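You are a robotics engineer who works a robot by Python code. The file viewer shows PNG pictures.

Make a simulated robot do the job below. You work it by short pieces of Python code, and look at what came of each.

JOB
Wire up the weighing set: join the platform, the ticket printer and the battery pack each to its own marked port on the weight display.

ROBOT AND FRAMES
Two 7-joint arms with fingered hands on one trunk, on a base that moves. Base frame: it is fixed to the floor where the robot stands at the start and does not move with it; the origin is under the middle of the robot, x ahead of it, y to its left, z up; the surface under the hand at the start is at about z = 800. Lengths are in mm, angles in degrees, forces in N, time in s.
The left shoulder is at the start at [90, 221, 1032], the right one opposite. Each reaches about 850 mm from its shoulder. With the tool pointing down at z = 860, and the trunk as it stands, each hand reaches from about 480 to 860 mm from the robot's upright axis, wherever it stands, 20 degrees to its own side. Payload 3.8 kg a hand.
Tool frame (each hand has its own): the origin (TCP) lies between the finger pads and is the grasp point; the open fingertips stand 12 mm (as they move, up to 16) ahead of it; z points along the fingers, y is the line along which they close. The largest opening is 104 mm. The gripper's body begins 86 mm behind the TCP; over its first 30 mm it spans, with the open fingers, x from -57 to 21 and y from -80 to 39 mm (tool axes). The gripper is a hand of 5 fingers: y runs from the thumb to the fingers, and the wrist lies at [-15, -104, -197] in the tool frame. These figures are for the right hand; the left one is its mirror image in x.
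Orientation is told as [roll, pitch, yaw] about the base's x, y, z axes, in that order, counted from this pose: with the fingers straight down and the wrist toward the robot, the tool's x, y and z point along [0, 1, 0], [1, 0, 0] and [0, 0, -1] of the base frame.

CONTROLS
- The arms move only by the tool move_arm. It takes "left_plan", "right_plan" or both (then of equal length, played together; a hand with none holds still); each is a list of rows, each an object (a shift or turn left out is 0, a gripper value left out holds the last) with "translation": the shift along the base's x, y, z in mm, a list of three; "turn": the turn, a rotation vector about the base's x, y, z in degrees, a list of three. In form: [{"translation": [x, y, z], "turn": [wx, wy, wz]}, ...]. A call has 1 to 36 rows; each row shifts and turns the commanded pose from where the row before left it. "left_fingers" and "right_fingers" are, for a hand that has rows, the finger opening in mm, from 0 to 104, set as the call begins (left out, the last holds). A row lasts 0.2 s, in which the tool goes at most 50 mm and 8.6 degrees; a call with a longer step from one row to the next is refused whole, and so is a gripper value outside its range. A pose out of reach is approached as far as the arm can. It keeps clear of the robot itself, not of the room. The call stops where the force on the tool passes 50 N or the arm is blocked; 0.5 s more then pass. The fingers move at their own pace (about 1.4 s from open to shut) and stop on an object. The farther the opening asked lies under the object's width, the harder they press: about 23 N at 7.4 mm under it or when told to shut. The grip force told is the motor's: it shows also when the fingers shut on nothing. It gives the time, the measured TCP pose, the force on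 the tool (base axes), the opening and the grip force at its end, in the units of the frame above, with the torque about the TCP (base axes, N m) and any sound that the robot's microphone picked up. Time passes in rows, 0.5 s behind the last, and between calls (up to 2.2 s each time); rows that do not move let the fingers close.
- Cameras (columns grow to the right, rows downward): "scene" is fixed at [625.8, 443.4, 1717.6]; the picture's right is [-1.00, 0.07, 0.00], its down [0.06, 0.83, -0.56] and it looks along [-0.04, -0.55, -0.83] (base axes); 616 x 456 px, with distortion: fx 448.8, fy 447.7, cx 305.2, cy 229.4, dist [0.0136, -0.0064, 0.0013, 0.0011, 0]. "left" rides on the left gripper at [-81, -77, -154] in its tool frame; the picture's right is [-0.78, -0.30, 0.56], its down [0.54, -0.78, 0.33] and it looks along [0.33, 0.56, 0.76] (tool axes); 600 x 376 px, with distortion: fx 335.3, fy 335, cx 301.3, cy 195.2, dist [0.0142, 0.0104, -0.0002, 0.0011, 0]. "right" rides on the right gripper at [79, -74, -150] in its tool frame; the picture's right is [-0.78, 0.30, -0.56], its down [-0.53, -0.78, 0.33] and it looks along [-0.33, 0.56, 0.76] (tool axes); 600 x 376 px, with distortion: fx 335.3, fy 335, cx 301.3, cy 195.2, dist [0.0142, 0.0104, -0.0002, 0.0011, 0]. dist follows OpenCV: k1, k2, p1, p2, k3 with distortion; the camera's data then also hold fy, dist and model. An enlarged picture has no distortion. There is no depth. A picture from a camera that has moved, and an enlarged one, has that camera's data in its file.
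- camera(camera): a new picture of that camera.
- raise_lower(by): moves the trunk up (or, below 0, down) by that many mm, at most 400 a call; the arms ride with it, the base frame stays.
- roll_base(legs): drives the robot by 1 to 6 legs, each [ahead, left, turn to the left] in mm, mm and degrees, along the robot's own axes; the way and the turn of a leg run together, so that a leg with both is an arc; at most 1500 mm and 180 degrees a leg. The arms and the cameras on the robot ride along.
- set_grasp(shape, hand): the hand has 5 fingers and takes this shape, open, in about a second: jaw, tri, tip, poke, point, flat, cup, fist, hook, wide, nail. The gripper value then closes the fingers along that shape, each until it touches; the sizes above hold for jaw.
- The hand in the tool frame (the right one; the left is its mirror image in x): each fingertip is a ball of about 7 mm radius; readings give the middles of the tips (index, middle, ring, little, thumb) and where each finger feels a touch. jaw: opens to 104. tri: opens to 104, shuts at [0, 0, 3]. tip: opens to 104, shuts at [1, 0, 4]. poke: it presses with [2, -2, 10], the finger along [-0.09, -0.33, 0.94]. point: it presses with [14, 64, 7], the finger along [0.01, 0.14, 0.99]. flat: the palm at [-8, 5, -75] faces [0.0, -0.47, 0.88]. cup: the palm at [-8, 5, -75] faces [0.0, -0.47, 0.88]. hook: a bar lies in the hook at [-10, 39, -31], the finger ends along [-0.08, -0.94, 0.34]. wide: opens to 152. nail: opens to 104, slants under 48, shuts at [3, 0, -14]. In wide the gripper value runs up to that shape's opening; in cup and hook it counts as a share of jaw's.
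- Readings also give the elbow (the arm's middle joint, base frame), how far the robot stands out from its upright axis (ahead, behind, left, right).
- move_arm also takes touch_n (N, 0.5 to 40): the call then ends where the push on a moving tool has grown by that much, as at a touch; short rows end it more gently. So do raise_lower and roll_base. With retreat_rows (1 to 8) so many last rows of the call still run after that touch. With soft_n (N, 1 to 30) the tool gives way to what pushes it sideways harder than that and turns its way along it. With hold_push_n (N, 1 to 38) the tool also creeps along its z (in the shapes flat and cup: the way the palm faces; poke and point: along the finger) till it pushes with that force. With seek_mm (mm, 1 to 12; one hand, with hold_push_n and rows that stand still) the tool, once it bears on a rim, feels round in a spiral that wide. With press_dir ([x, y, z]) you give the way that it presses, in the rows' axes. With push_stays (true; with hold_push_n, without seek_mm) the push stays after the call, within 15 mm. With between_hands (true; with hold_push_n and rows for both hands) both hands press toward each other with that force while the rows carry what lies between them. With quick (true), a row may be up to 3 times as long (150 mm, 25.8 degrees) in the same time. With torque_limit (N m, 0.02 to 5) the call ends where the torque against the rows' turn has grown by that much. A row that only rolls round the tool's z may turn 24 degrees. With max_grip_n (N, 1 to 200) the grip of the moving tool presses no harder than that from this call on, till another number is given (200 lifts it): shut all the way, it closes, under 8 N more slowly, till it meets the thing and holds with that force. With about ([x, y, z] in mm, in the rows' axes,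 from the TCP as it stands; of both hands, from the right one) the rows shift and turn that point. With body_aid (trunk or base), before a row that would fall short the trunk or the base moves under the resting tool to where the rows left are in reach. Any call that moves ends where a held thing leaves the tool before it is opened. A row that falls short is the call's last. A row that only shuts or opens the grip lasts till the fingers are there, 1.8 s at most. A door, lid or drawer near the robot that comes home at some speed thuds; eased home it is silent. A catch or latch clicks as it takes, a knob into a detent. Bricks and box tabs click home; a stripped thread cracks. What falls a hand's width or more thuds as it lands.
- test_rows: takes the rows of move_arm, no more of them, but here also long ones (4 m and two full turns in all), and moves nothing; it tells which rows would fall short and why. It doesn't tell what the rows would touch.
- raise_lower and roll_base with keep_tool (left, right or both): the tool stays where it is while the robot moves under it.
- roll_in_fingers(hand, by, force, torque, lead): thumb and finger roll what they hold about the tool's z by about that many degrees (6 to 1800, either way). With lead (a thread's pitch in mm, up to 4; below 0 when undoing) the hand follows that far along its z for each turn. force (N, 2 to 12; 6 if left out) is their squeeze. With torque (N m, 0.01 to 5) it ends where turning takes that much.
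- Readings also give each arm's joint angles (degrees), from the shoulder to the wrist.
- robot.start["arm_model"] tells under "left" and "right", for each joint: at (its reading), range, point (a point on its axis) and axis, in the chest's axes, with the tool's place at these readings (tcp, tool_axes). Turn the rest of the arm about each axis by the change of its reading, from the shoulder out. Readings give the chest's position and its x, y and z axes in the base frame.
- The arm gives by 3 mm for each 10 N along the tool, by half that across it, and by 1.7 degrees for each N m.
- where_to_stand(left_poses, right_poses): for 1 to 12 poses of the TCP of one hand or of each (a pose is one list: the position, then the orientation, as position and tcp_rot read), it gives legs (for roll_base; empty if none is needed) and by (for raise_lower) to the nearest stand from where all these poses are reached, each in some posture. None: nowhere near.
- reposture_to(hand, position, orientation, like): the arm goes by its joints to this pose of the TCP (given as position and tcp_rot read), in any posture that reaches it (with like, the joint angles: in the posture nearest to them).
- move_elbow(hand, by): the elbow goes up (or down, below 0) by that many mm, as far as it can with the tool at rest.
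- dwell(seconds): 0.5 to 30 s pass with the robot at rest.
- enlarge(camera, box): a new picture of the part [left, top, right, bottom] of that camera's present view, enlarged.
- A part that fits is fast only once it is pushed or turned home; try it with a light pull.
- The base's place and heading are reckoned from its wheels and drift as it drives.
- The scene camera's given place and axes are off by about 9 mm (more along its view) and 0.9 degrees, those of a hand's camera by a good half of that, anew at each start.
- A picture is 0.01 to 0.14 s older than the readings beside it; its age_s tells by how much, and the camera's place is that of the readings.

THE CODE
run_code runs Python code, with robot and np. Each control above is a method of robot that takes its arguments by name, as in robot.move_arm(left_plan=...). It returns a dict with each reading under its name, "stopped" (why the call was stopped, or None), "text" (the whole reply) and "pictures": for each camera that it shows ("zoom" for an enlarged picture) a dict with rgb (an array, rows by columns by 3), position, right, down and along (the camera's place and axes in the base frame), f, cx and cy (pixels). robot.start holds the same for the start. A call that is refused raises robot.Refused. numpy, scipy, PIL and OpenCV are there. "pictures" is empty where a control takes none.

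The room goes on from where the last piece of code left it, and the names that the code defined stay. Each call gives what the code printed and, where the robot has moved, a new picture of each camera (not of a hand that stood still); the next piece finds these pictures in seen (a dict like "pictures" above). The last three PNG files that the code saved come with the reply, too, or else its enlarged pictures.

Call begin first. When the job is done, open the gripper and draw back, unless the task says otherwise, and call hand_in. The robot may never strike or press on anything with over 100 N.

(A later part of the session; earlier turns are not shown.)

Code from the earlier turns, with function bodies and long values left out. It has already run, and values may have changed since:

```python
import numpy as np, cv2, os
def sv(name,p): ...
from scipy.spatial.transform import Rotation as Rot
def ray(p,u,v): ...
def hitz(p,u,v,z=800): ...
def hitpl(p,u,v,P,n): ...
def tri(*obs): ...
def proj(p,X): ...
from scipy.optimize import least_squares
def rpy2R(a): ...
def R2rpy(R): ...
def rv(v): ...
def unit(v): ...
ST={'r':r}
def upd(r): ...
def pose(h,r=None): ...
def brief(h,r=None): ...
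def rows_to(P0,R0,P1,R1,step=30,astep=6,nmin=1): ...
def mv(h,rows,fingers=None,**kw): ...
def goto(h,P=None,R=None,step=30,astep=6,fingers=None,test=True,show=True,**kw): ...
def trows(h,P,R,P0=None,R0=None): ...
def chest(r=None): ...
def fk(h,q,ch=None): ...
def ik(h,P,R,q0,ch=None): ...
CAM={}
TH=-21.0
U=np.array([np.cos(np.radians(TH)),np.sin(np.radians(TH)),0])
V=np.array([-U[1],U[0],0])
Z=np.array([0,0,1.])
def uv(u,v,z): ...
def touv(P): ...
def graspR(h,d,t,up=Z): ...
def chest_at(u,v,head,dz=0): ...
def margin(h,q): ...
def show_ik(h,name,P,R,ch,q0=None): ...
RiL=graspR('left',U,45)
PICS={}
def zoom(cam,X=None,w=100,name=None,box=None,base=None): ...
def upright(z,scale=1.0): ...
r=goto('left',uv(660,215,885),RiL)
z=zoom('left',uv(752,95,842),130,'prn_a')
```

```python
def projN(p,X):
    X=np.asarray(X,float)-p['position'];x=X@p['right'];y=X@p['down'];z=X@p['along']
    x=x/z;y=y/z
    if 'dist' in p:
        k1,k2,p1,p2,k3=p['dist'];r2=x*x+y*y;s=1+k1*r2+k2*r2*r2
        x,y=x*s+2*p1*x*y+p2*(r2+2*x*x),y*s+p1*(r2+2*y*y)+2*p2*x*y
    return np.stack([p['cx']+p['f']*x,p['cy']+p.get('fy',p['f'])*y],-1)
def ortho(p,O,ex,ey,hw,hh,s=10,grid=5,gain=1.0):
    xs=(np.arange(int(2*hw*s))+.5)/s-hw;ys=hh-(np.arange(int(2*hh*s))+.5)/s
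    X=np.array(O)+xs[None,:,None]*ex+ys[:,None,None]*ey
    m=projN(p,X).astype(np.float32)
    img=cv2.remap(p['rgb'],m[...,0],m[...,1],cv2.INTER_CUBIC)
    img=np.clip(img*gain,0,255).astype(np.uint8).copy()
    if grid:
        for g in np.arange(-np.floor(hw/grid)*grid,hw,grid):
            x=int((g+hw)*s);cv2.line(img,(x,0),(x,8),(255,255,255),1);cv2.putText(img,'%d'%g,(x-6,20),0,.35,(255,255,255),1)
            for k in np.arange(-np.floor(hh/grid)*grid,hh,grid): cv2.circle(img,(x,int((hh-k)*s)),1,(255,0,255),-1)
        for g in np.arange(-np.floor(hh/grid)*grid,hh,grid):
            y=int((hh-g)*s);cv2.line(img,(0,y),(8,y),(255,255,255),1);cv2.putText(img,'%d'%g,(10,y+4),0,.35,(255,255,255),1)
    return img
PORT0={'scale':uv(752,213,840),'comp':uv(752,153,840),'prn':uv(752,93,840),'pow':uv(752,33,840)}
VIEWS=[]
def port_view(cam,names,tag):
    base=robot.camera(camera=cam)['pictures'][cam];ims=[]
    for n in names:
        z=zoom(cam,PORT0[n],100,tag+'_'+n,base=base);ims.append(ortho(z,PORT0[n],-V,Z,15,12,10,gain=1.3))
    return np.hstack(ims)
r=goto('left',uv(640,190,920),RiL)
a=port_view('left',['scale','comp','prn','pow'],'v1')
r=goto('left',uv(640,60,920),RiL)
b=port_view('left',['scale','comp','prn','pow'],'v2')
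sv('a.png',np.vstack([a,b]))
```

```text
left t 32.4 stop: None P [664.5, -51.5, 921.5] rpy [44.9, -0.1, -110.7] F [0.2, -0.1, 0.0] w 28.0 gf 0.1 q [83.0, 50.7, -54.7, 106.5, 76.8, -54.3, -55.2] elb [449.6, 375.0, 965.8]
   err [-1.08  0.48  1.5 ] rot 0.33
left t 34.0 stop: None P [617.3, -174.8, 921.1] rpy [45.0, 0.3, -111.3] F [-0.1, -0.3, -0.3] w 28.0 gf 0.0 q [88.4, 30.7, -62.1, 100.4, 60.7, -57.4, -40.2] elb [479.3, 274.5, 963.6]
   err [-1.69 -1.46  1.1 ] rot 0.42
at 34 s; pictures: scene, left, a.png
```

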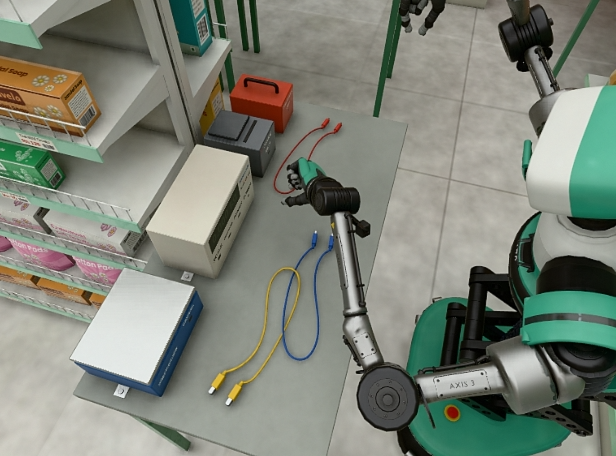

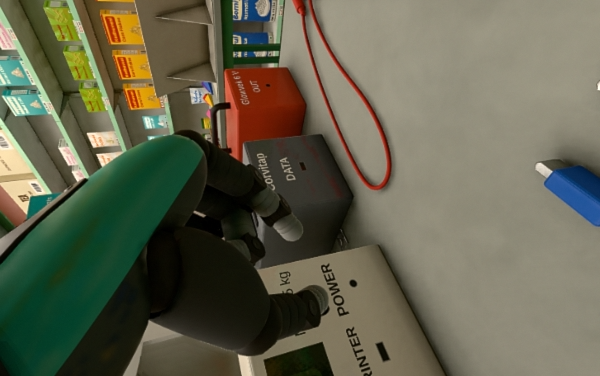

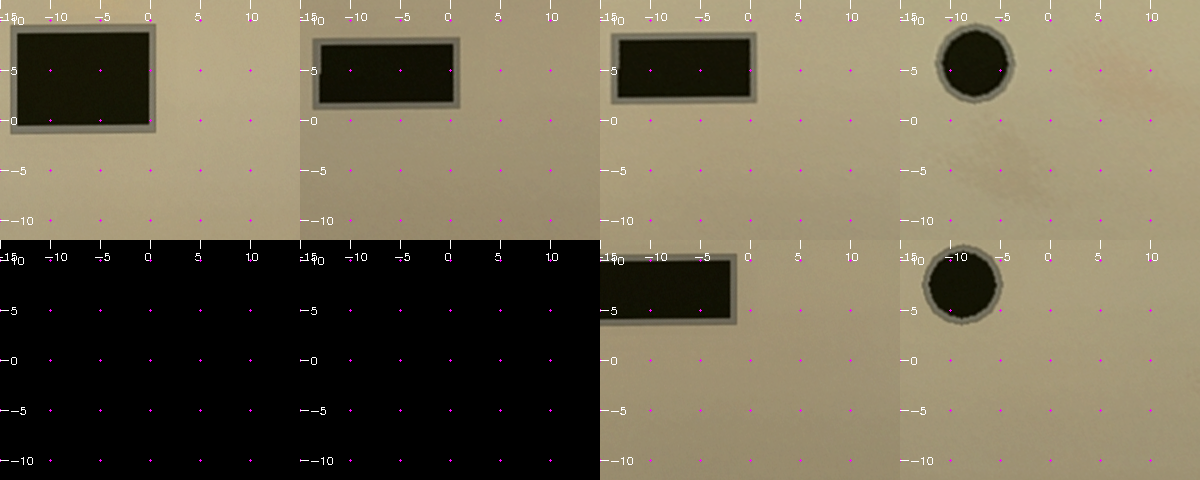

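```python
base=seen['left']
z=zoom('left',box=[250,135,350,198],name='v2_data');z2=zoom('left',box=[220,55,320,118],name='v2_out')
PORT0['data']=hitpl(base,302.5,166,uv(760,0,0),U);PORT0['out']=hitpl(base,268.5,85.5,uv(760,0,0),U)
print(touv(PORT0['data']),touv(PORT0['out']))
a=np.hstack([ortho(z,PORT0['data'],-V,Z,15,12,10,gain=2),ortho(z2,PORT0['out'],-V,Z,15,12,10,gain=2)]);sv('a.png',a)
r=goto('left',uv(640,370,920),RiL)
```

```text
[ 760.   -112.66  845.25] [ 760.   -273.85  845.79]
left t 36.8 stop: None P [734.2, 115.8, 917.1] rpy [45.1, 0.0, -110.9] F [-0.2, 0.6, 0.1] w 28.0 gf 0.0 q [72.2, 68.3, -42.5, 96.4, 104.2, -55.8, -88.2] elb [398.1, 452.4, 979.6]
   err [ 4.11 -0.27 -2.9 ] rot 0.14
at 37 s; pictures: scene, left, a.png
```

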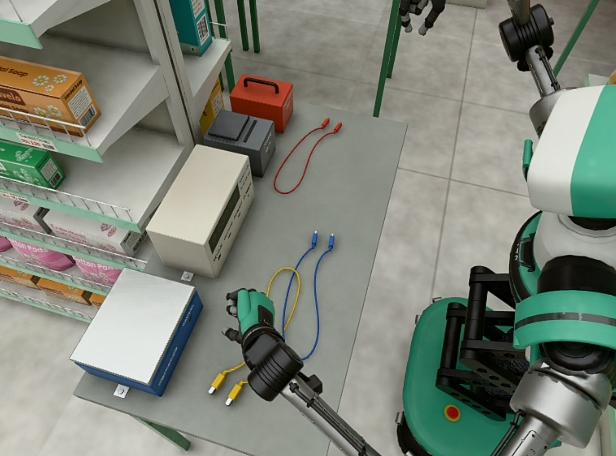

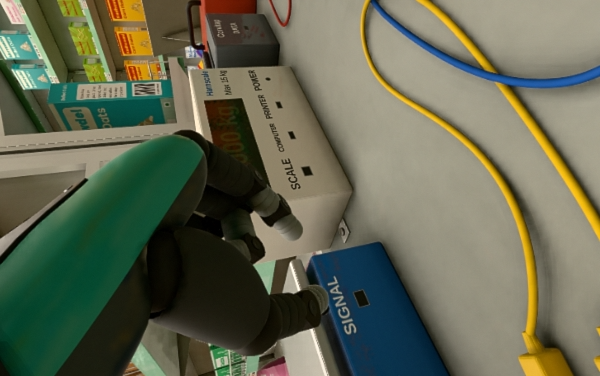

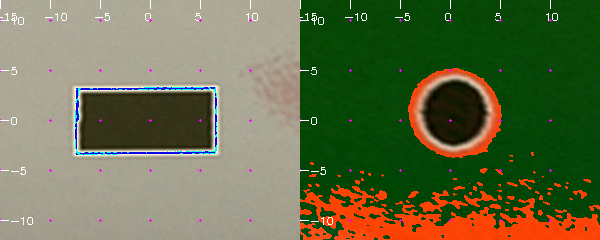

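```python
base=seen['left']
PORT0['sig']=hitpl(base,361,298,uv(755,0,0),U);print(touv(PORT0['sig']))
for n,v in [('scale',219.5),('comp',159.5),('prn',99.5),('pow',40.5)]: PORT0[n]=uv(752,v,845)
a=port_view('left',['sig','scale','comp','pow'],'v3');sv('a.png',a)
RpL=graspR('left',V,45)
print(trows('left',uv(640,430,900),RpL))
r=goto('left',uv(640,430,900),RpL)
```

```text
[755.   369.1  844.22]
every row is in reach
left fingertips at the last pose, as now bent (base frame): [[770.0, 167.0, 899.0], [736.0, 148.0, 942.0], [736.0, 155.0, 959.0], [736.0, 158.0, 972.0], [729.0, 182.0, 900.0]]
left t 40.1 stop: None P [751.7, 172.4, 902.5] rpy [44.7, 0.1, -20.8] F [-0.6, -0.5, 0.8] w 28.0 gf 0.0 q [82.4, 48.9, -56.2, 100.2, 20.7, -98.2, 15.8] elb [453.1, 365.9, 959.3]
   err [0.11 0.32 2.5 ] rot 0.37
at 40 s; pictures: scene, left, a.png
```

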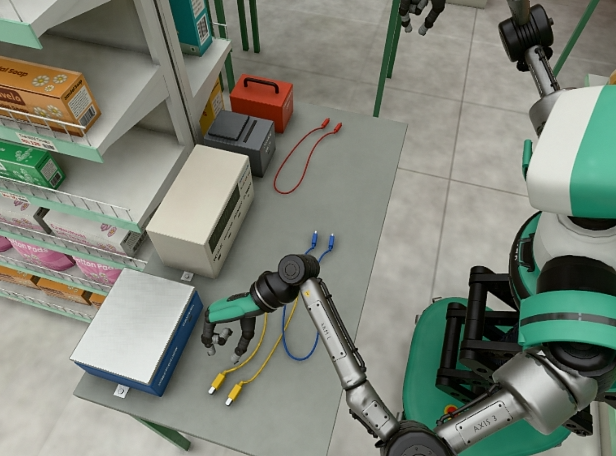

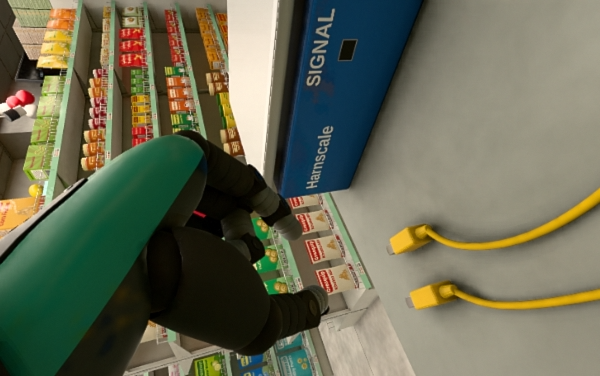

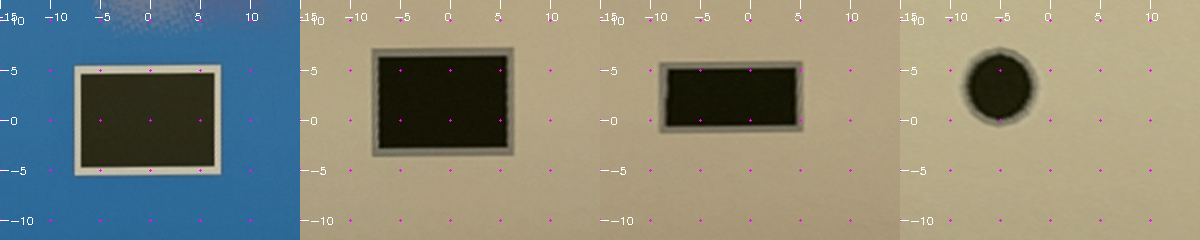

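```python
base=seen['left']
z=zoom('left',box=[298,20,398,83],name='v4_sig')
z=zoom('left',box=[375,215,475,315],name='y_a');sv('a.png',cv2.resize(z['rgb'],None,fx=2,fy=2,interpolation=cv2.INTER_CUBIC));print(z['rgb'].shape,z['f'])
def lookR(h,along,right):
    a=unit(along);rr=unit(right-(right@a)*a);Rc=np.array([rr,np.cross(a,rr),a]).T
    return Rc@CAM[h][1].T
def lookP(h,R,X,dist,px=(430,190)):
    Rc=R@CAM[h][1];d=Rc@unit([(px[0]-301.3)/335.3,(px[1]-195.2)/335,1])
    return np.array(X)-d*dist-R@CAM[h][0]
R1=graspR('left',V,0);P1=lookP('left',R1,uv(640,462,808),230,(470,200));print(touv(P1))
print(trows('left',P1,R1))
```

```text
(377, 600, 3) 1265.3
[637.45 554.17 869.06]
every row is in reach
left fingertips at the last pose, as now bent (base frame): [[812.0, 281.0, 865.0], [792.0, 299.0, 916.0], [795.0, 315.0, 924.0], [798.0, 326.0, 931.0], [771.0, 297.0, 866.0]]
at 40 s; pictures: scene, a.png
```

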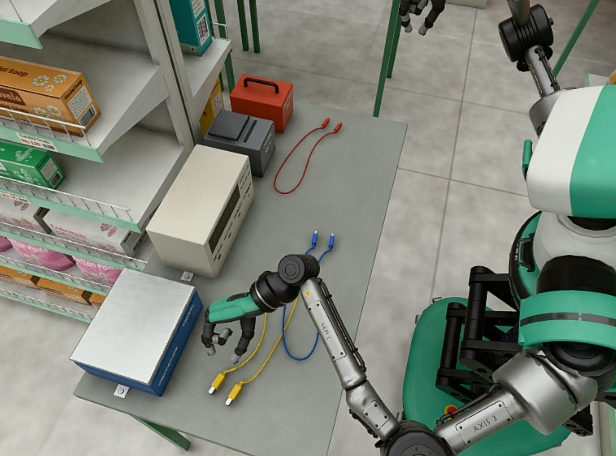

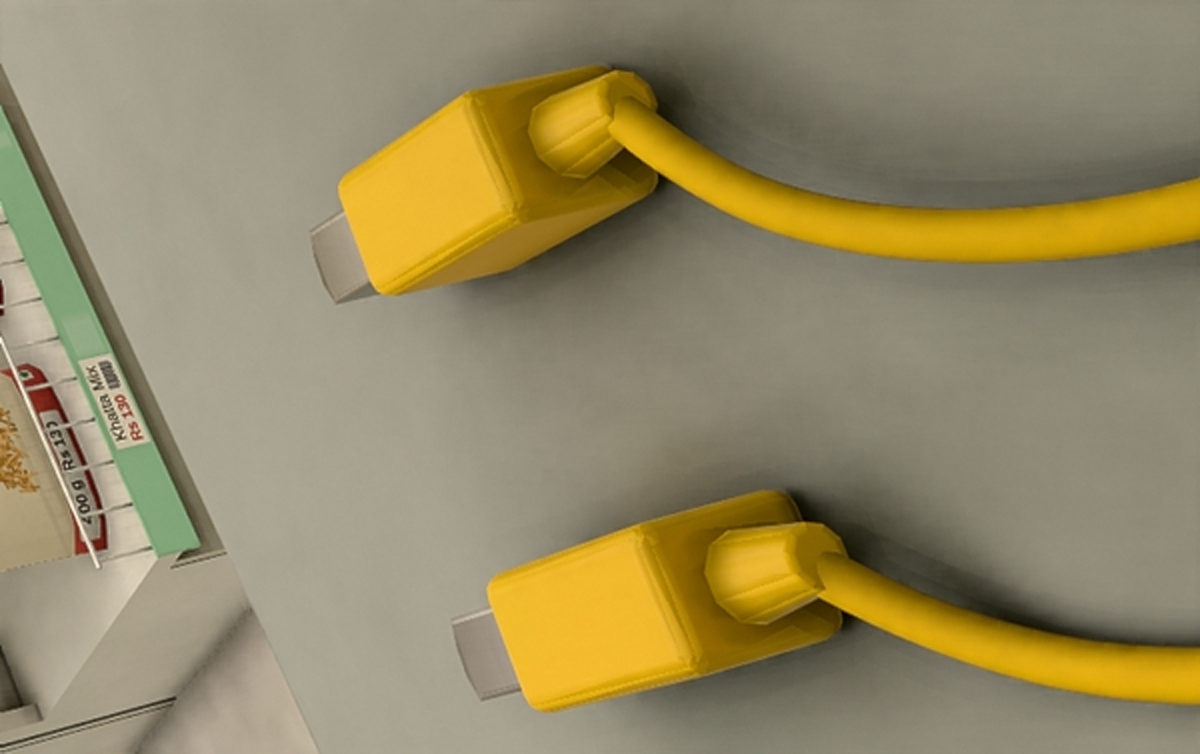

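```python
def big(z,k=2): return cv2.resize(z['rgb'],None,fx=k,fy=k,interpolation=cv2.INTER_CUBIC)
r=goto('left',P1+Z*10,R1)
z=zoom('left',uv(640,468,808),170,'y_b');sv('a.png',big(z))
P2=lookP('left',R1,uv(640,462,808),230,(585,200));print(touv(P2))
R2=graspR('left',V,-15);P2=lookP('left',R2,uv(640,462,808),240,(530,200));print(touv(P2));print(trows('left',P2,R2))
```

```text
left t 42.3 stop: None P [791.2, 288.2, 879.5] rpy [0.2, -0.2, -21.1] F [0.5, 0.7, 0.3] w 28.0 gf 0.0 q [71.0, 65.8, -33.2, 79.5, 68.6, -72.8, 3.5] elb [406.0, 444.8, 972.8]
   err [-2.51 -0.73  0.44] rot 0.3
[667.25 599.35 871.43]
[650.89 596.2  847.97]
every row is in reach
left fingertips at the last pose, as now bent (base frame): [[843.0, 316.0, 844.0], [827.0, 345.0, 890.0], [831.0, 363.0, 894.0], [834.0, 376.0, 898.0], [802.0, 332.0, 845.0]]
at 42 s; pictures: scene, left, a.png
```

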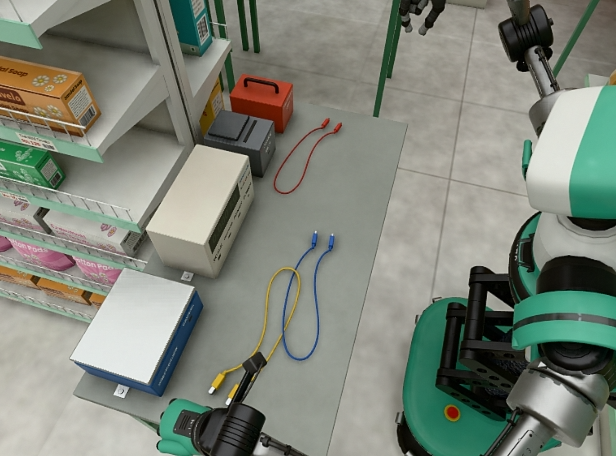

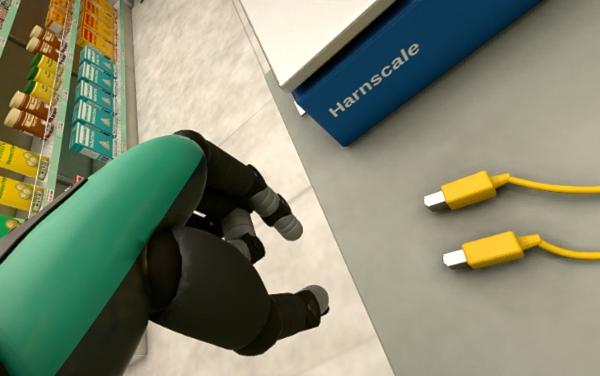

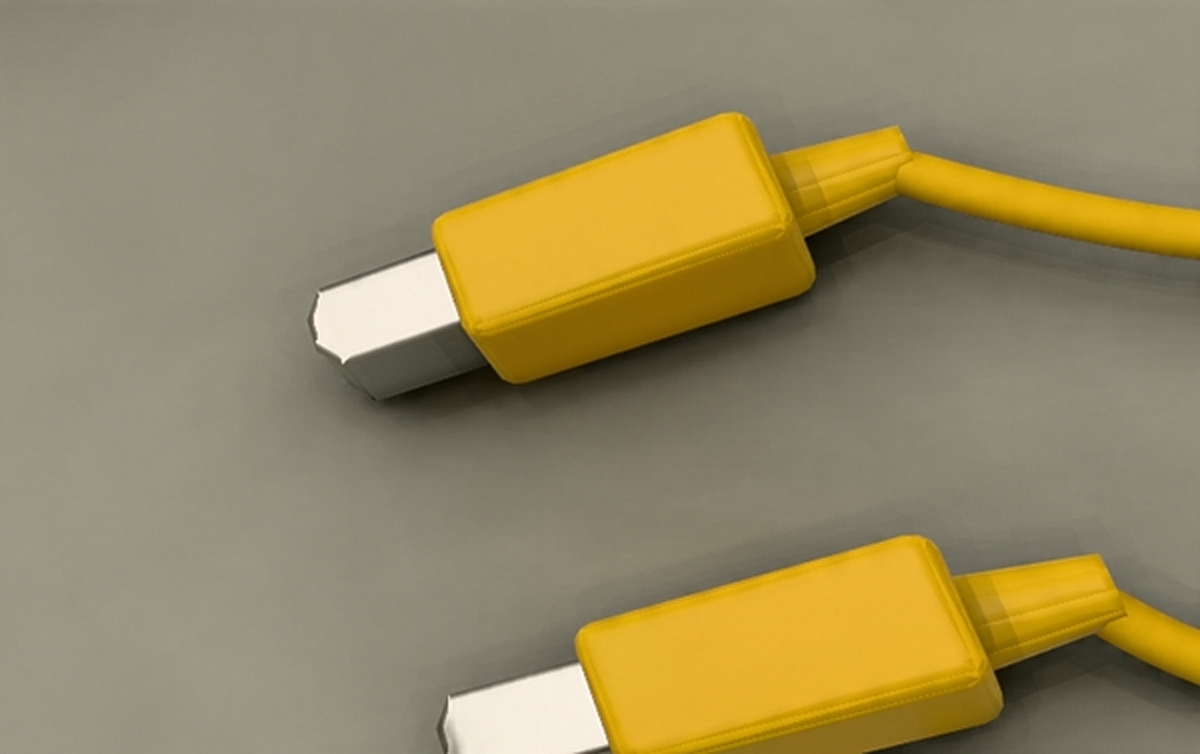

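```python
def h2(x,y,k=2): return (x+.5)/k-.5,(y+.5)/k-.5
A_,B_=PICS['y_a'],PICS['y_b']
pts={}
for n,a,b in [('ff',(335,183),(430,218)),('fn',(380,297),(472,335)),('rn',(520,216),(795,226)),('rf',(470,88),(742,108)),('rnb',(661,187),(820,287)),('fnb',(503,273),(510,388)),('tipn',(335,303),(345,360)),('tipf',(310,232),(317,292))]:
    X,e=tri((A_,*h2(*a)),(B_,*h2(*b)));pts[n]=X;print(n,touv(X),e)
for a,b in [('ff','fn'),('rf','rn'),('fn','rn'),('ff','rf'),('rn','rnb'),('fn','fnb'),('tipn','tipf')]: print(a,b,np.linalg.norm(pts[a]-pts[b]))
R2=graspR('left',V,-25);P2=uv(640,690,880);print(trows('left',P2,R2))
pp={'position':P2+R2@CAM['left'][0],'right':(R2@CAM['left'][1])[:,0],'down':(R2@CAM['left'][1])[:,1],'along':(R2@CAM['left'][1])[:,2],'f':335,'cx':301,'cy':195};print(proj(pp,uv(640,470,808)),touv(pp['position']))
```

```text
ff [659.24 472.65 816.8 ] [0.59, 0.59]
fn [647.36 475.44 816.46] [0.65, 0.65]
rn [641.19 448.68 816.67] [0.68, 0.68]
rf [653.23 445.95 816.49] [0.8, 0.8]
rnb [640.91 448.59 801.37] [0.71, 0.71]
fnb [646.86 475.5  802.01] [0.76, 0.76]
tipn [652.16 486.13 814.78] [0.58, 0.58]
tipf [659.92 484.93 814.3 ] [0.65, 0.65]
ff fn 12.200427539706494
rf rn 12.349410998446105
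fn rn 27.462126295853988
ff rf 27.364547959198948
rn rnb 15.305445834176838
fn fnb 14.454509707381773
tipn tipf 7.869609792460464
left hand would fall short: row 4 (row 4: the arm is stretched; short by 31.0 mm and 6.0 degrees; no clear posture reaches the last pose from here; it does with the base 71.0 mm ahead and 71.0 to the left; it does with the tool turned by [13.0, -26.0, 9.0] degrees about the base axes; with body_aid the robot looks for a place from which the rows are in reach)
left fingertips at the last pose, as now bent (base frame): [[866.0, 407.0, 876.0], [853.0, 444.0, 918.0], [857.0, 461.0, 919.0], [861.0, 475.0, 920.0], [825.0, 423.0, 877.0]]
[590.2  189.43] [ 561.26  680.41 1054.24]
at 42 s; pictures: scene
```

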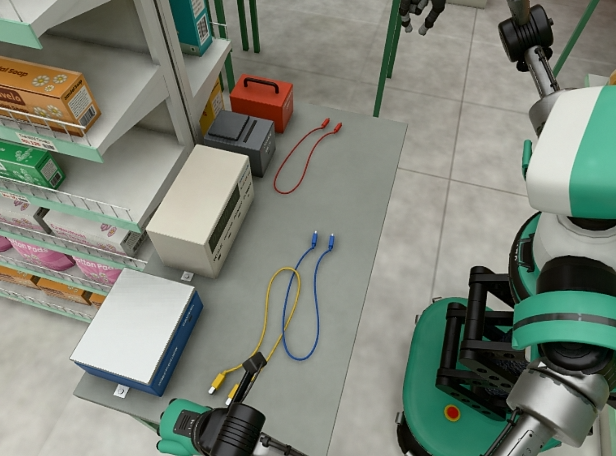

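```python
def path_ik(h,wps,q0,ch,n=8,verbose=True):
    q=np.array(q0,float);P0,R0,_=fk(h,q,ch)
    for name,P,R in wps:
        w=Rot.from_matrix(R@R0.T).as_rotvec(degrees=True);mm=999;ee=0
        for k in range(1,n+1):
            q,e=ik(h,P0+(P-P0)*k/n,rv(w*k/n)@R0,q,ch);mm=min(mm,margin(h,q));ee=max(ee,e)
        _,_,pts=fk(h,q,ch)
        if verbose: print('  ',name,'emax %.1f'%ee,'q',np.round(q),'mmin %.0f'%mm,'elb',np.round(touv(pts[3])),'wr',np.round(touv(pts[5])))
        P0,R0=P,R
    return q
RrL=graspR('left',U,45,-V)
for bv in [80,0,-80]:
    print(bv);ch=chest_at(0,bv,TH)
    q0=ik('left',uv(650,460,808),RpL,np.array([82,49,-56,100,21,-98,16.]),ch)[0]
    path_ik('left',[('up',uv(640,440,900),RpL),('roll',uv(660,370,900),RrL),('sig',uv(740,370,845),RrL),('scale',uv(740,220,845),RrL)],q0,ch)
print(trows('left',uv(660,370,920),RrL))
```

```text
80
   up emax 0.0 q [ 82.  49. -56.  99.  20. -96.  15.] mmin 19 elb [286. 507. 963.] wr [ 536.  311. 1050.]
   roll emax 0.0 q [ 99.  42. -86.  98.  32. -99. -84.] mmin 16 elb [ 323.  475. 1006.] wr [ 531.  220. 1004.]
   sig emax 0.0 q [ 96.  30. -88.  72.  29. -85. -87.] mmin 18 elb [352. 420. 986.] wr [611. 220. 949.]
   scale emax 0.0 q [ 96.   5. -88.  55.  29. -91. -83.] mmin 24 elb [377. 299. 983.] wr [611.  70. 949.]
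0
   up emax 0.0 q [ 80.  59. -54.  97.  25. -87.  11.] mmin 28 elb [251. 458. 974.] wr [ 536.  311. 1050.]
   roll emax 0.0 q [ 96.  53. -81. 100.  31. -92. -90.] mmin 23 elb [ 284.  438. 1001.] wr [ 531.  220. 1004.]
   sig emax 0.0 q [ 93.  39. -84.  74.  27. -79. -92.] mmin 24 elb [327. 384. 981.] wr [611. 220. 949.]
   scale emax 0.0 q [ 94.  19. -85.  67.  26. -90. -86.] mmin 25 elb [367. 290. 975.] wr [611.  70. 949.]
-80
   up emax 0.0 q [ 79.  65. -53.  91.  29. -76.   5.] mmin 39 elb [224. 397. 985.] wr [ 536.  311. 1050.]
   roll emax 0.0 q [ 92.  62. -77.  98.  31. -83. -97.] mmin 32 elb [247. 386. 999.] wr [ 531.  220. 1004.]
   sig emax 0.0 q [ 90.  46. -79.  72.  27. -72. -99.] mmin 33 elb [303. 333. 978.] wr [611. 220. 949.]
   scale emax 0.0 q [ 91.  31. -81.  73.  24. -86. -90.] mmin 29 elb [347. 265. 969.] wr [611.  70. 949.]
every row is in reach
left fingertips at the last pose, as now bent (base frame): [[755.0, 112.0, 898.0], [712.0, 83.0, 923.0], [711.0, 66.0, 926.0], [710.0, 52.0, 927.0], [754.0, 112.0, 942.0]]
at 42 s; pictures: scene
```

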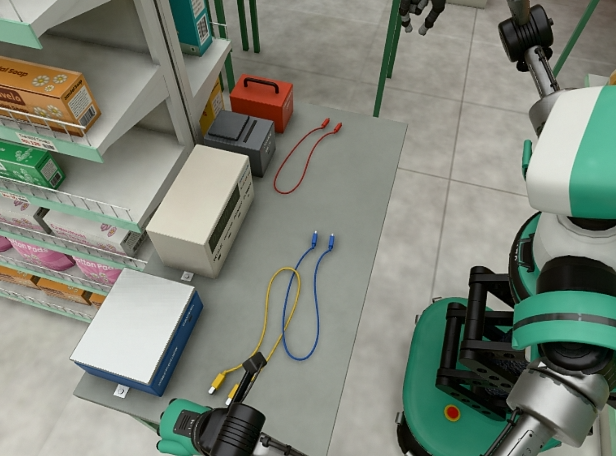

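```python
r=goto('left',uv(620,520,930),RpL,show=False)
r=goto('left',uv(570,490,900),RrL,fingers=12)
r=goto('left',uv(570,490,860),RrL)
r=mv('left',[{'translation':[0,0,-1.5]}]*20,touch_n=2);brief('left');print(r['text'])
```

```text
left t 49.3 stop: None P [709.9, 253.0, 898.3] rpy [154.1, 89.9, -1.7] F [-0.3, -0.8, 0.0] w 13.7 gf 0.0 q [84.3, 71.4, -70.9, 121.8, 29.9, -94.9, -88.7] elb [397.1, 458.6, 995.8]
   err [ 2.16 -0.18 -1.7 ] rot 0.22
left t 50.2 stop: None P [705.7, 252.9, 860.1] rpy [169.7, 89.7, 13.4] F [-0.2, 0.4, 0.1] w 13.7 gf 0.0 q [81.2, 71.5, -75.0, 121.4, 25.8, -91.4, -84.5] elb [395.7, 456.1, 994.2]
   err [-2.04 -0.28  0.1 ] rot 0.42
left t 53.9 stop: stopped in row 16 (left hand): the force on the tool changed by as much as was asked; the commanded pose now lies on the row's line, as far along as the tool got P [706.3, 252.4, 841.0] rpy [37.8, 89.9, -118.3] F [0.4, 0.3, 1.7] w 13.7 gf 0.0 q [79.1, 70.8, -76.1, 120.2, 23.8, -89.8, -82.9] elb [393.5, 457.8, 984.2]
    {'left_touch': [None, [8.8, 38.7, -45.4], None, None, None]}
t: 53.9
left_position: [706.3, 252.4, 841.0]
left_tcp_rot: [37.8, 89.9, -118.3]
left_contact_force: [0.4, 0.3, 1.7]
left_ft_torque: [-0.06, 0.06, 0.01]
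left_grip_width: 13.7
left_grasp_force: 0.0
left_shape: tip
left_fingertips: [[-1.4, 13.3, 4.2], [8.8, -4.0, -46.9], [24.9, -7.0, -56.7], [36.2, -8.4, -62.5], [-0.2, -13.6, 2.5]]
left_touch: [-, [8.8, 38.7, -45.4], -, -, -]
left_joint angles: [79.1, 70.8, -76.1, 120.2, 23.8, -89.8, -82.9]
left_elbow: [393.5, 457.8, 984.2]
right_position: [355.2, -368.3, 1184.2]
right_tcp_rot: [0.1, 0.2, -21.3]
right_contact_force: [-0.8, -0.1, -0.4]
right_ft_torque: [-0.01, -0.01, -0.02]
right_grip_width: 11.0
right_grasp_force: 0.0
right_shape: tip
right_fingertips: [[1.2, 13.1, 4.3], [-8.7, -4.2, -46.7], [-25.3, -6.7, -55.6], [-37.6, -7.1, -62.1], [-0.3, -12.9, 2.9]]
right_joint angles: [130.0, 60.3, -54.5, 99.0, -93.0, 114.7, -144.1]
right_elbow: [78.7, -438.8, 1118.2]
left joints allow a turn about the tool's z of: [80.0, -290.0]
trunk travel left (down, up): [-127.0, 329.0]
robot x, y, heading: [31.4, 75.0, -21.1]
stands out: [581.0, 357.0, 557.0, 539.0]
chest position: [77.2, 57.4, 1045.7]
chest axes: [[0.8949, -0.3486, -0.2785], [0.363, 0.9318, 0.0001], [0.2595, -0.1012, 0.9604]]
stopped in row 16 (left hand): the force on the tool changed by as much as was asked; the commanded pose now lies on the row's line, as far along as the tool got
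at 54 s; pictures: scene, left
```

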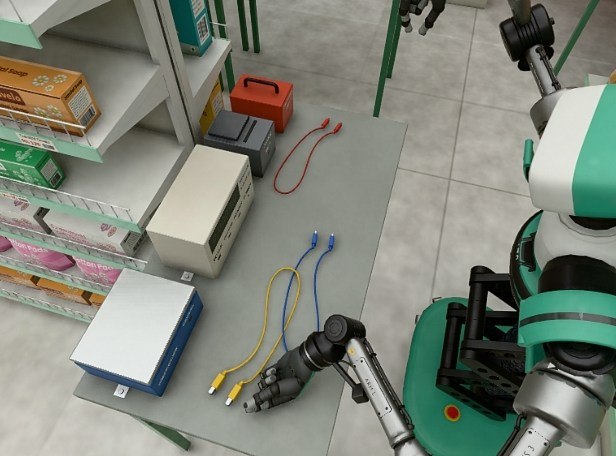

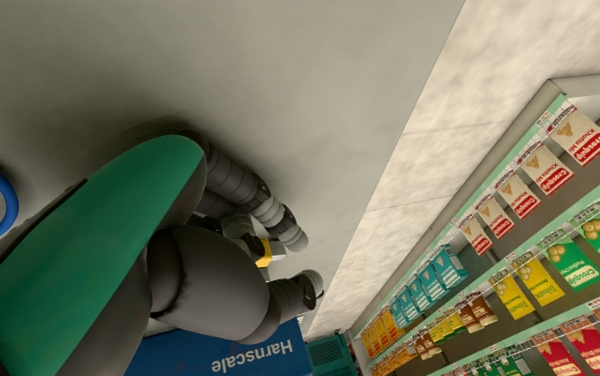

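```python
r=mv('left',[{'translation':[0,0,15]}]*4)
r=goto('left',uv(680,330,890),RrL,fingers=40)
a=port_view('left',['sig'],'v5');sv('b.png',robot.camera(camera='left')['pictures']['left'])
r=goto('left',uv(660,170,900),RrL)
b=port_view('left',['scale','comp','prn'],'v6')
sv('a.png',np.hstack([a,b]))
```

```text
left t 57.2 stop: None P [754.2, 64.0, 889.6] rpy [177.8, 89.7, 21.9] F [-0.7, -0.5, 0.7] w 39.7 gf 0.1 q [90.4, 32.9, -75.8, 91.1, 23.3, -102.2, -87.7] elb [477.6, 282.7, 969.8]
   err [ 1.1  -0.39 -0.4 ] rot 0.32
left t 58.9 stop: None P [675.6, -77.1, 900.2] rpy [-44.6, 89.7, 159.5] F [-0.2, -0.2, -0.4] w 39.7 gf 0.1 q [92.6, 7.5, -77.0, 77.2, 21.5, -112.6, -82.4] elb [465.3, 153.6, 972.2]
   err [-1.49  0.71  0.2 ] rot 0.32
at 59 s; pictures: scene, left, b.png, a.png
```

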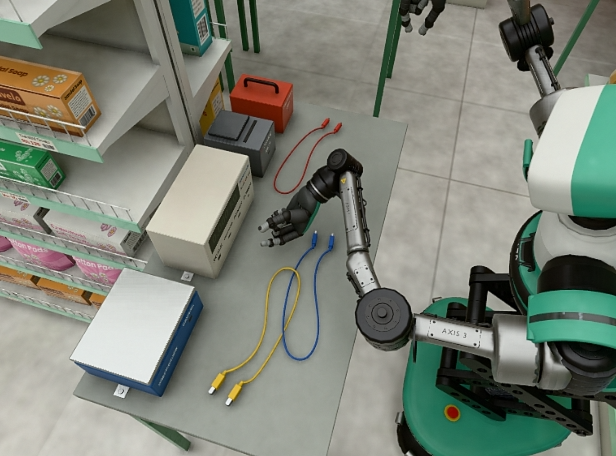

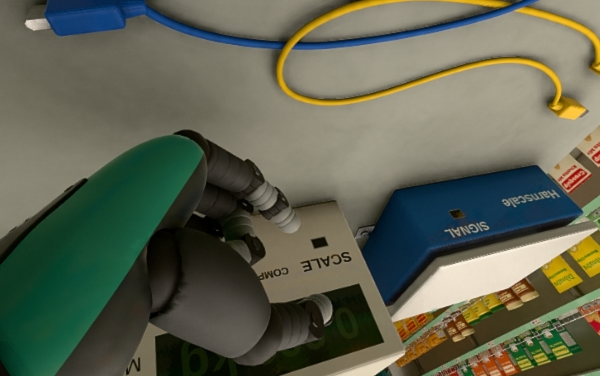

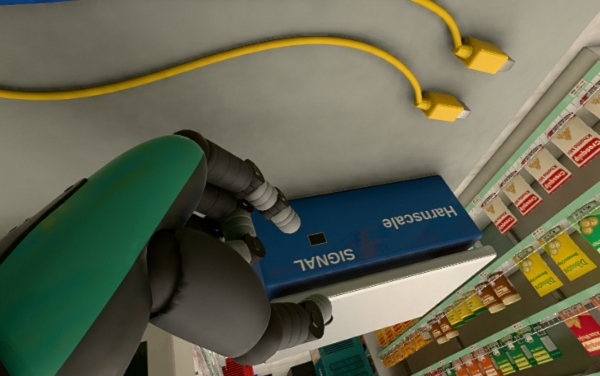

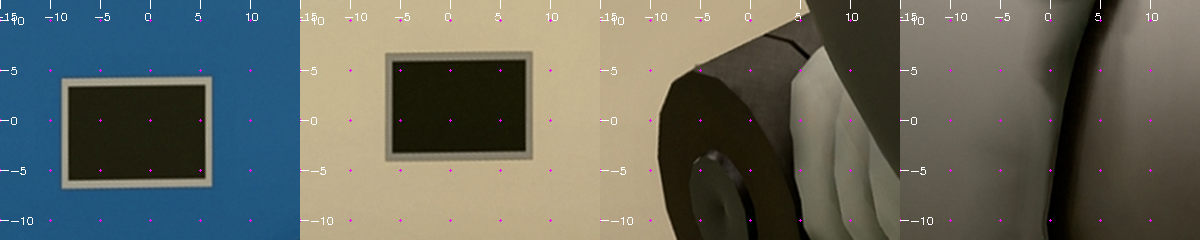

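```python
_=port_view('left',['sig'],'v6')
r=goto('left',uv(620,300,930),graspR('left',U,30),show=False)
_=port_view('left',['sig','scale','comp','prn','pow'],'v7');sv('b.png',_)
r=goto('left',uv(650,300,950),graspR('left',V,5),show=False)
_=port_view('left',['sig','scale','comp','prn','pow'],'v8');sv('c.png',_)
def detect(z,P,n=U,hw=18,hh=16,s=10):
    ex=np.cross(n,Z);img=ortho(z,P,ex,Z,hw,hh,s,grid=0).astype(float).max(2)
    img=cv2.GaussianBlur(img,(0,0),1.0)
    lo=np.percentile(img[img>2],1) if (img>2).any() else 0;hi=np.median(img)
    m=((img<lo+0.35*(hi-lo))&(img>2)).astype(np.uint8)
    k,lab,st,cen=cv2.connectedComponentsWithStats(m);best=None
    for i in range(1,k):
        x,y,w,h,a=st[i]
        if x==0 or y==0 or x+w>=m.shape[1] or y+h>=m.shape[0] or a<20*s*s or a>160*s*s or a<0.7*w*h: continue
        best=(cen[i],w/s,h/s,a/s/s)
    if best is None: return None
    c=best[0];X=P+ex*((c[0]+.5)/s-hw)+Z*(hh-(c[1]+.5)/s)
    return X,best[1:]
OBS=[]
for k,z in PICS.items():
    if '_' in k and k[0]=='v':
        n=k.split('_')[1];d=detect(z,PORT0[n])
        if d is not None:
            OBS.append((k.split('_')[0],n,z,proj(z,d[0])));print(k,touv(d[0]),np.round(d[1],1))
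```

```text
v1_scale [752.  219.7 844.1] [ 13.2   9.4 122.1]
v1_comp [752.   159.35 844.63] [13.5  5.9 77.1]
v1_prn [752.    99.59 845.16] [13.3  5.9 76.3]
v1_pow [752.    40.48 845.64] [ 6.7  6.7 33.5]
v2_prn [752.   101.65 847.  ] [13.5  6.  77.2]
v2_pow [752.    41.74 847.51] [ 6.8  6.8 34.1]
v2_data [ 760.   -112.27  845.16] [13.   5.7 72. ]
v2_out [ 760.   -274.32  846.51] [ 6.5  6.6 32. ]
v3_sig [755.   369.29 844.2 ] [ 13.2   9.3 121. ]
v3_scale [752.   220.19 846.78] [ 13.    9.3 117.6]
v3_comp [752.   161.33 847.26] [13.1  5.9 74.3]
v3_pow [752.    45.53 848.29] [ 6.5  6.6 32.5]
v4_sig [755.   373.66 842.58] [ 13.8   9.7 128. ]
v5_sig [755.   370.41 842.96] [ 13.6   9.4 125.4]
v6_scale [752.   218.6  846.35] [ 13.4   9.3 123. ]
v7_scale [752.   218.85 844.22] [ 13.1   9.4 121.3]
v7_prn [752.    99.62 845.63] [13.2  6.  75.1]
v7_pow [752.    41.08 846.31] [ 6.7  6.7 33.3]
v8_scale [752.   219.05 842.03] [ 13.5  10.  126.8]
v8_comp [752.   157.58 844.4 ] [13.6  6.4 80. ]
v8_prn [752.    97.04 846.76] [13.5  6.4 78.1]
at 67 s; pictures: scene, left, b.png, c.png
```

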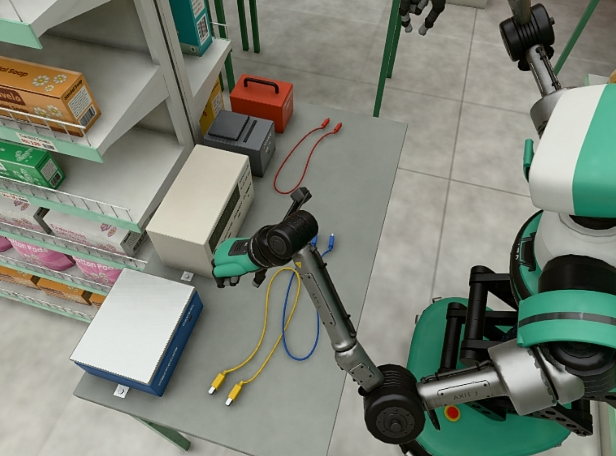

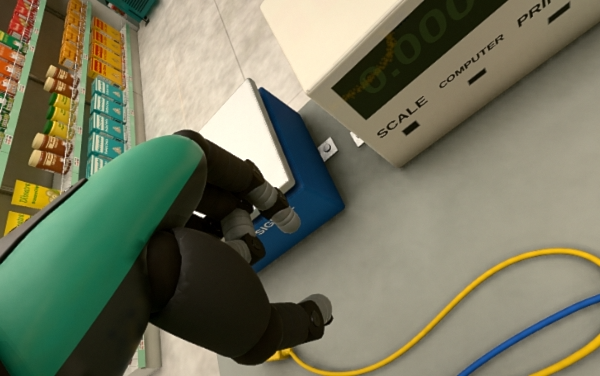

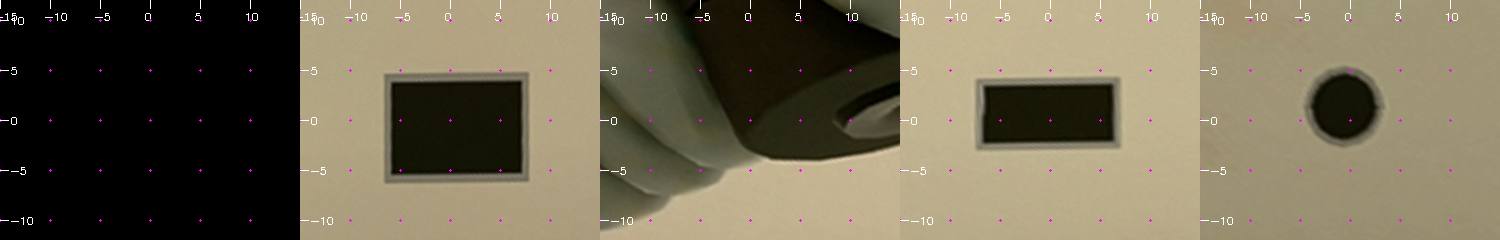

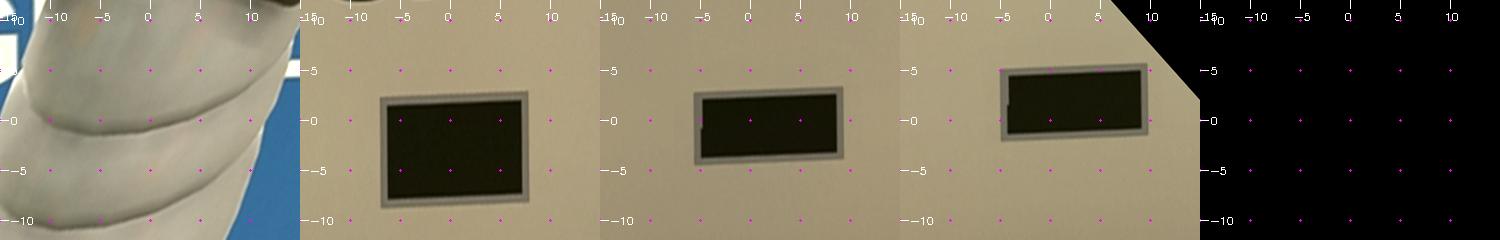

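```python
def camR(p): return np.array([p['right'],p['down'],p['along']]).T
def corr(p,he,dv=None):
    q=dict(p);Rc=camR(p);pos=np.array(p['position'])+Rc@he[:3];Rc=Rc@rv(he[3:6])
    if dv is not None: pos=pos+dv[:3];Rc=rv(dv[3:6])@Rc
    q['position']=pos;q['right'],q['down'],q['along']=Rc.T;return q
def ba(OBS):
    views=sorted({o[0] for o in OBS});others=sorted({o[1] for o in OBS}-{'scale','comp','prn','pow'})
    def unpack(x):
        he=x[:6];P0=x[6:9];a=np.radians(x[9]);sp=x[10]
        dirv=np.array([np.sin(a),-np.cos(a),0])
        P={n:P0+dirv*sp*i for i,n in enumerate(['scale','comp','prn','pow'])}
        for i,n in enumerate(others): P[n]=x[11+3*i:14+3*i]
        k=11+3*len(others);return he,P,{v:x[k+6*i:k+6*i+6] for i,v in enumerate(views)}
    def f(x):
        he,P,dv=unpack(x);res=[he[:3]/4,he[3:]/.5]
        for v,n,z,px in OBS: res.append((proj(corr(z,he,dv[v]),P[n])-px)/z['f']*2000/1.0)
        for v in views: res+= [dv[v][:3]/0.8,dv[v][3:]/0.15]
        for n in others: res.append([(P[n]-PORT0[n])@U/15,(P[n][2]-P['scale'][2])/3])
        return np.concatenate(res)
    x0=np.r_[np.zeros(6),PORT0['scale'],TH,60,np.concatenate([PORT0[n] for n in others]),np.zeros(6*len(views))]
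    s=least_squares(f,x0);he,P,dv=unpack(s.x);sd=np.sqrt(np.diag(np.linalg.inv(s.jac.T@s.jac)))
    print('cost',2*s.cost,'dof',len(s.fun)-len(s.x));print('he',he,sd[:6]);print('yaw',s.x[9],sd[9],'sp',s.x[10],'sd',sd[6:9])
    for n in P: print(n,touv(P[n]))
    for v in dv: print(v,dv[v])
    return he,P,s.x[9]
heL,PORT,yawD=ba(OBS)
for k,z in PICS.items():
    if 'tcp' in z and k.endswith(('scale','sig','_a','_b')):
        P,R_=z['tcp'];print(k,R_.T@(z['position']-P),Rot.from_matrix((R_.T@camR(z))@CAM['left'][1].T).as_rotvec(degrees=True))
```

```text
cost 9.237151422576032 dof 34
he [ 3.02 -1.18  2.09  0.05 -0.47  0.18] [1.02 1.17 1.26 0.22 0.16 0.16]
yaw -19.73470504734088 0.23136065168190362 sp 60.212762821007665 sd [0.98 0.74 0.8 ]
scale [749.76 218.73 845.81]
comp [751.09 158.53 845.81]
prn [752.42  98.33 845.81]
pow [753.75  38.13 845.81]
data [ 757.56 -113.28  845.59]
out [ 760.54 -279.09  845.86]
sig [747.03 368.61 845.75]
v1 [ 0.04  0.65  0.8  -0.04 -0.12  0.02]
v2 [-0.13 -0.54 -0.13 -0.03  0.03 -0.08]
v3 [-0.51 -0.02 -0.41  0.03  0.1  -0.1 ]
v4 [-0.05 -0.08 -0.12 -0.01  0.02 -0.01]
v5 [ 0.09  0.06  0.18  0.   -0.03  0.01]
v6 [ 0.03  0.03  0.06  0.   -0.01  0.  ]
v7 [ 0.32 -0.04  0.12  0.   -0.06  0.06]
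v8 [ 0.24 -0.06 -0.5   0.02  0.01  0.05]
b_a [ -80.01  -75.57 -154.28] [ 0.01 -0.19 -0.15]
scale_a [ -80.8   -74.39 -156.  ] [ 0.17 -0.18 -0.11]
prn_a [ -80.8   -74.39 -156.  ] [ 0.17 -0.18 -0.11]
v1_scale [ -81.08  -74.99 -152.98] [ 0.1  -0.19 -0.13]
v2_scale [ -80.25  -76.71 -154.07] [ 0.14 -0.2  -0.3 ]
v3_sig [ -79.5   -75.58 -153.44] [ 0.07 -0.09 -0.21]
v3_scale [ -79.5   -75.58 -153.44] [ 0.07 -0.09 -0.21]
v4_sig [ -81.91  -77.27 -154.03] [-0.1  -0.08 -0.14]
y_a [ -81.91  -77.27 -154.03] [-0.1  -0.08 -0.14]
y_b [ -79.64  -77.53 -155.05] [ 0.01 -0.08 -0.13]
v5_sig [ -80.61  -78.63 -155.34] [-0.12 -0.13 -0.24]
v6_scale [ -80.37  -79.13 -155.31] [-0.15 -0.03 -0.11]
v6_sig [ -80.37  -79.13 -155.31] [-0.15 -0.03 -0.11]
v7_sig [ -81.37  -75.54 -156.09] [ 0.09 -0.2  -0.21]
v7_scale [ -81.37  -75.54 -156.09] [ 0.09 -0.2  -0.21]
v8_sig [ -83.19  -76.81 -155.54] [ 0.07 -0.15 -0.12]
v8_scale [ -83.19  -76.81 -155.54] [ 0.07 -0.15 -0.12]
at 67 s; pictures: none, as the robot has not moved
```

```python
TH=-19.8
U=np.array([np.cos(np.radians(TH)),np.sin(np.radians(TH)),0]);V=np.array([-U[1],U[0],0])
HE={'left':heL,'right':np.zeros(6),'scene':np.zeros(6)}
def C(p,cam=None): return corr(p,HE[cam or p['cam']])
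for n in PORT: print(n,touv(PORT[n]))
A_,B_=C(PICS['y_a']),C(PICS['y_b'])
def top(lst):
    d={}
    for n,a,b in lst:
        X,e=tri((A_,*h2(*a)),(B_,*h2(*b)));d[n]=X;print(n,touv(X),e)
    return d
p1=top([('ff',(335,183),(430,218)),('fn',(380,297),(472,335)),('rn',(520,216),(795,226)),('rf',(470,88),(742,108)),('rnb',(661,187),(820,287))])
p2=top([('ff',(485,583),(572,633)),('rn',(697,668),(990,677)),('rf',(640,525),(928,530))])
y1c=(p1['ff']+p1['rn']+p1['fn']+p1['rf'])/4-8*Z;y1d=unit((p1['ff']+p1['fn']-p1['rn']-p1['rf'])*[1,1,0])
y2c=(p2['ff']+p2['rn'])/2-8*Z;y2d=unit((p2['ff']-p2['rf'])*[1,1,0])
print(touv(y1c),touv(y1d),touv(y2c),touv(y2d))
TIP=np.array([-0.5,0,3.3])
Rg=graspR('left',y2d,45);Pg=y2c+y2d*1.0-Rg@TIP
print(touv(Pg))
r=goto('left',Pg+Z*90,Rg,fingers=28,show=False)
r=goto('left',Pg+Z*30,Rg)
```

```text
scale [754.18 202.98 845.81]
comp [754.24 142.76 845.81]
prn [754.31  82.55 845.81]
pow [754.38  22.34 845.81]
data [ 755.02 -129.12  845.59]
out [ 754.52 -294.96  845.86]
sig [754.58 352.89 845.75]
ff [670.26 458.1  816.21] [0.66, 0.66]
fn [658.54 461.12 815.88] [0.73, 0.73]
rn [651.81 434.74 815.88] [0.72, 0.72]
rf [663.7  431.78 815.69] [0.84, 0.84]
rnb [651.59 434.77 800.72] [0.74, 0.74]
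ff [631.18 468.63 815.69] [0.8, 0.8]
rn [612.98 444.94 815.9 ] [0.93, 0.93]
rf [624.71 441.75 816.05] [0.86, 0.86]
[661.08 446.43 807.91] [0.24 0.97 0.  ] [622.08 456.79 807.79] [ 0.23  0.97 -0.  ]
[621.85 455.83 810.48]
left t 69.5 stop: None P [737.5, 217.5, 839.6] rpy [44.9, 0.3, -33.1] F [-0.3, 1.0, 0.7] w 27.9 gf 0.1 q [54.3, 58.8, -35.8, 111.8, 18.4, -82.2, 7.3] elb [391.4, 432.0, 919.4]
   err [-2.   -0.74 -0.88] rot 0.4
at 70 s; pictures: scene, left
```

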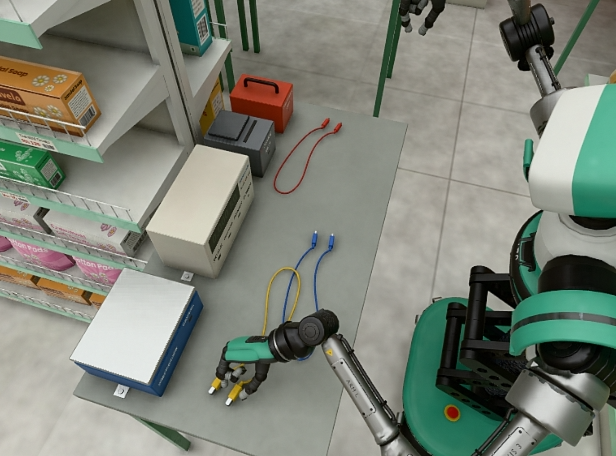

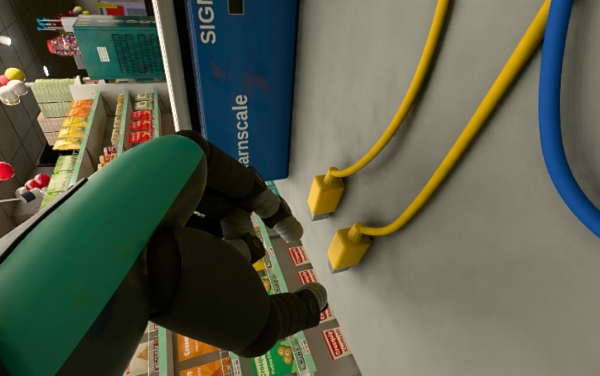

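```python
MOUNT={'left':(np.array([-81,-77,-154.]),rv([0.04,-0.14,-0.16])@CAM['left'][1])}
Mx=np.diag([-1.,1,1])
MOUNT['right']=(np.array([79,-74,-150.]),CAM['right'][1])
def pose_cam(h,p):
    R=camR(p)@np.linalg.inv(MOUNT[h][1]);u_,_,vt=np.linalg.svd(R);R=u_@vt
    return np.array(p['position'])-R@MOUNT[h][0],R
def pose2(h,p=None):
    p=p or robot.camera(camera=h)['pictures'][h]
    P1,R1=pose(h);P2,R2=pose_cam(h,p)
    return (P1+2*P2)/3,rv(Rot.from_matrix(R1@R2.T).as_rotvec(degrees=True)/3)@R2
# plug frame: origin body centre, x toward tip, y thin side, z wide side
DIM={'y':dict(L=28,T=12,W=16,l=12,t=8,w=12),'b':dict(L=28,T=8,W=16,l=12,t=4.5,w=12)}
def box_edges(x0,x1,hy,hz):
    c=[np.array([x,y,z]) for x in (x0,x1) for y in (-hy,hy) for z in (-hz,hz)]
    return [(c[i],c[j]) for i in range(8) for j in range(i+1,8) if bin(i^j).count('1')==1]
def plug_edges(k):
    D=DIM[k];return box_edges(-D['L']/2,D['L']/2,D['T']/2,D['W']/2)+box_edges(D['L']/2,D['L']/2+D['l'],D['t']/2,D['w']/2)
def draw(z,k=2,plugs=(),balls=(),segs=(),gain=1.0):
    img=np.clip(big(z,k)*float(gain),0,255).astype(np.uint8).copy()
    pp=lambda X:tuple(int(round(v*16)) for v in (proj(z,X)+.5)*k-.5)
    for kind,P,R in plugs:
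        for a,b in plug_edges(kind): cv2.line(img,pp(P+R@a),pp(P+R@b),(255,0,255),1,cv2.LINE_AA,4)
    for X,rad in balls:
        d=unit(X-z['position']);e1=unit(np.cross(d,z['right']));e2=np.cross(d,e1)
        ps=np.array([pp(X+rad*(np.cos(a)*e1+np.sin(a)*e2)) for a in np.linspace(0,6.284,40)],np.int32);cv2.polylines(img,[ps],True,(0,255,255),1,cv2.LINE_AA,4)
    for a,b in segs: cv2.line(img,pp(a),pp(b),(0,255,0),1,cv2.LINE_AA,4)
    return img
def edgeR(d): return np.array([d,np.cross(Z,d),Z]).T
z=zoom('left',box=[240,190,400,330],name='g1');Pt,Rt=pose_cam('left',z);print(Pt-(Pg+30*Z),Rot.from_matrix(Rt@Rg.T).as_rotvec(degrees=True))
ft=np.array(ST['r']['left_fingertips'])
sv('a.png',draw(C(z),2,[('y',y2c,edgeR(y2d)),('y',y1c,edgeR(y1d))],[(Pt+Rt@ft[0],7),(Pt+Rt@ft[4],7)],gain=1.3));print(ft)
```

```text
[-2.84 -2.15 -0.06] [-0.06  0.2   0.12]
[[ -0.4  21.2   4.3]
 [  8.   -4.2 -46.4]
 [ 24.9  -7.  -56.7]
 [ 36.9  -8.1 -62.2]
 [ -0.5 -20.9   1.5]]
at 70 s; pictures: a.png
```

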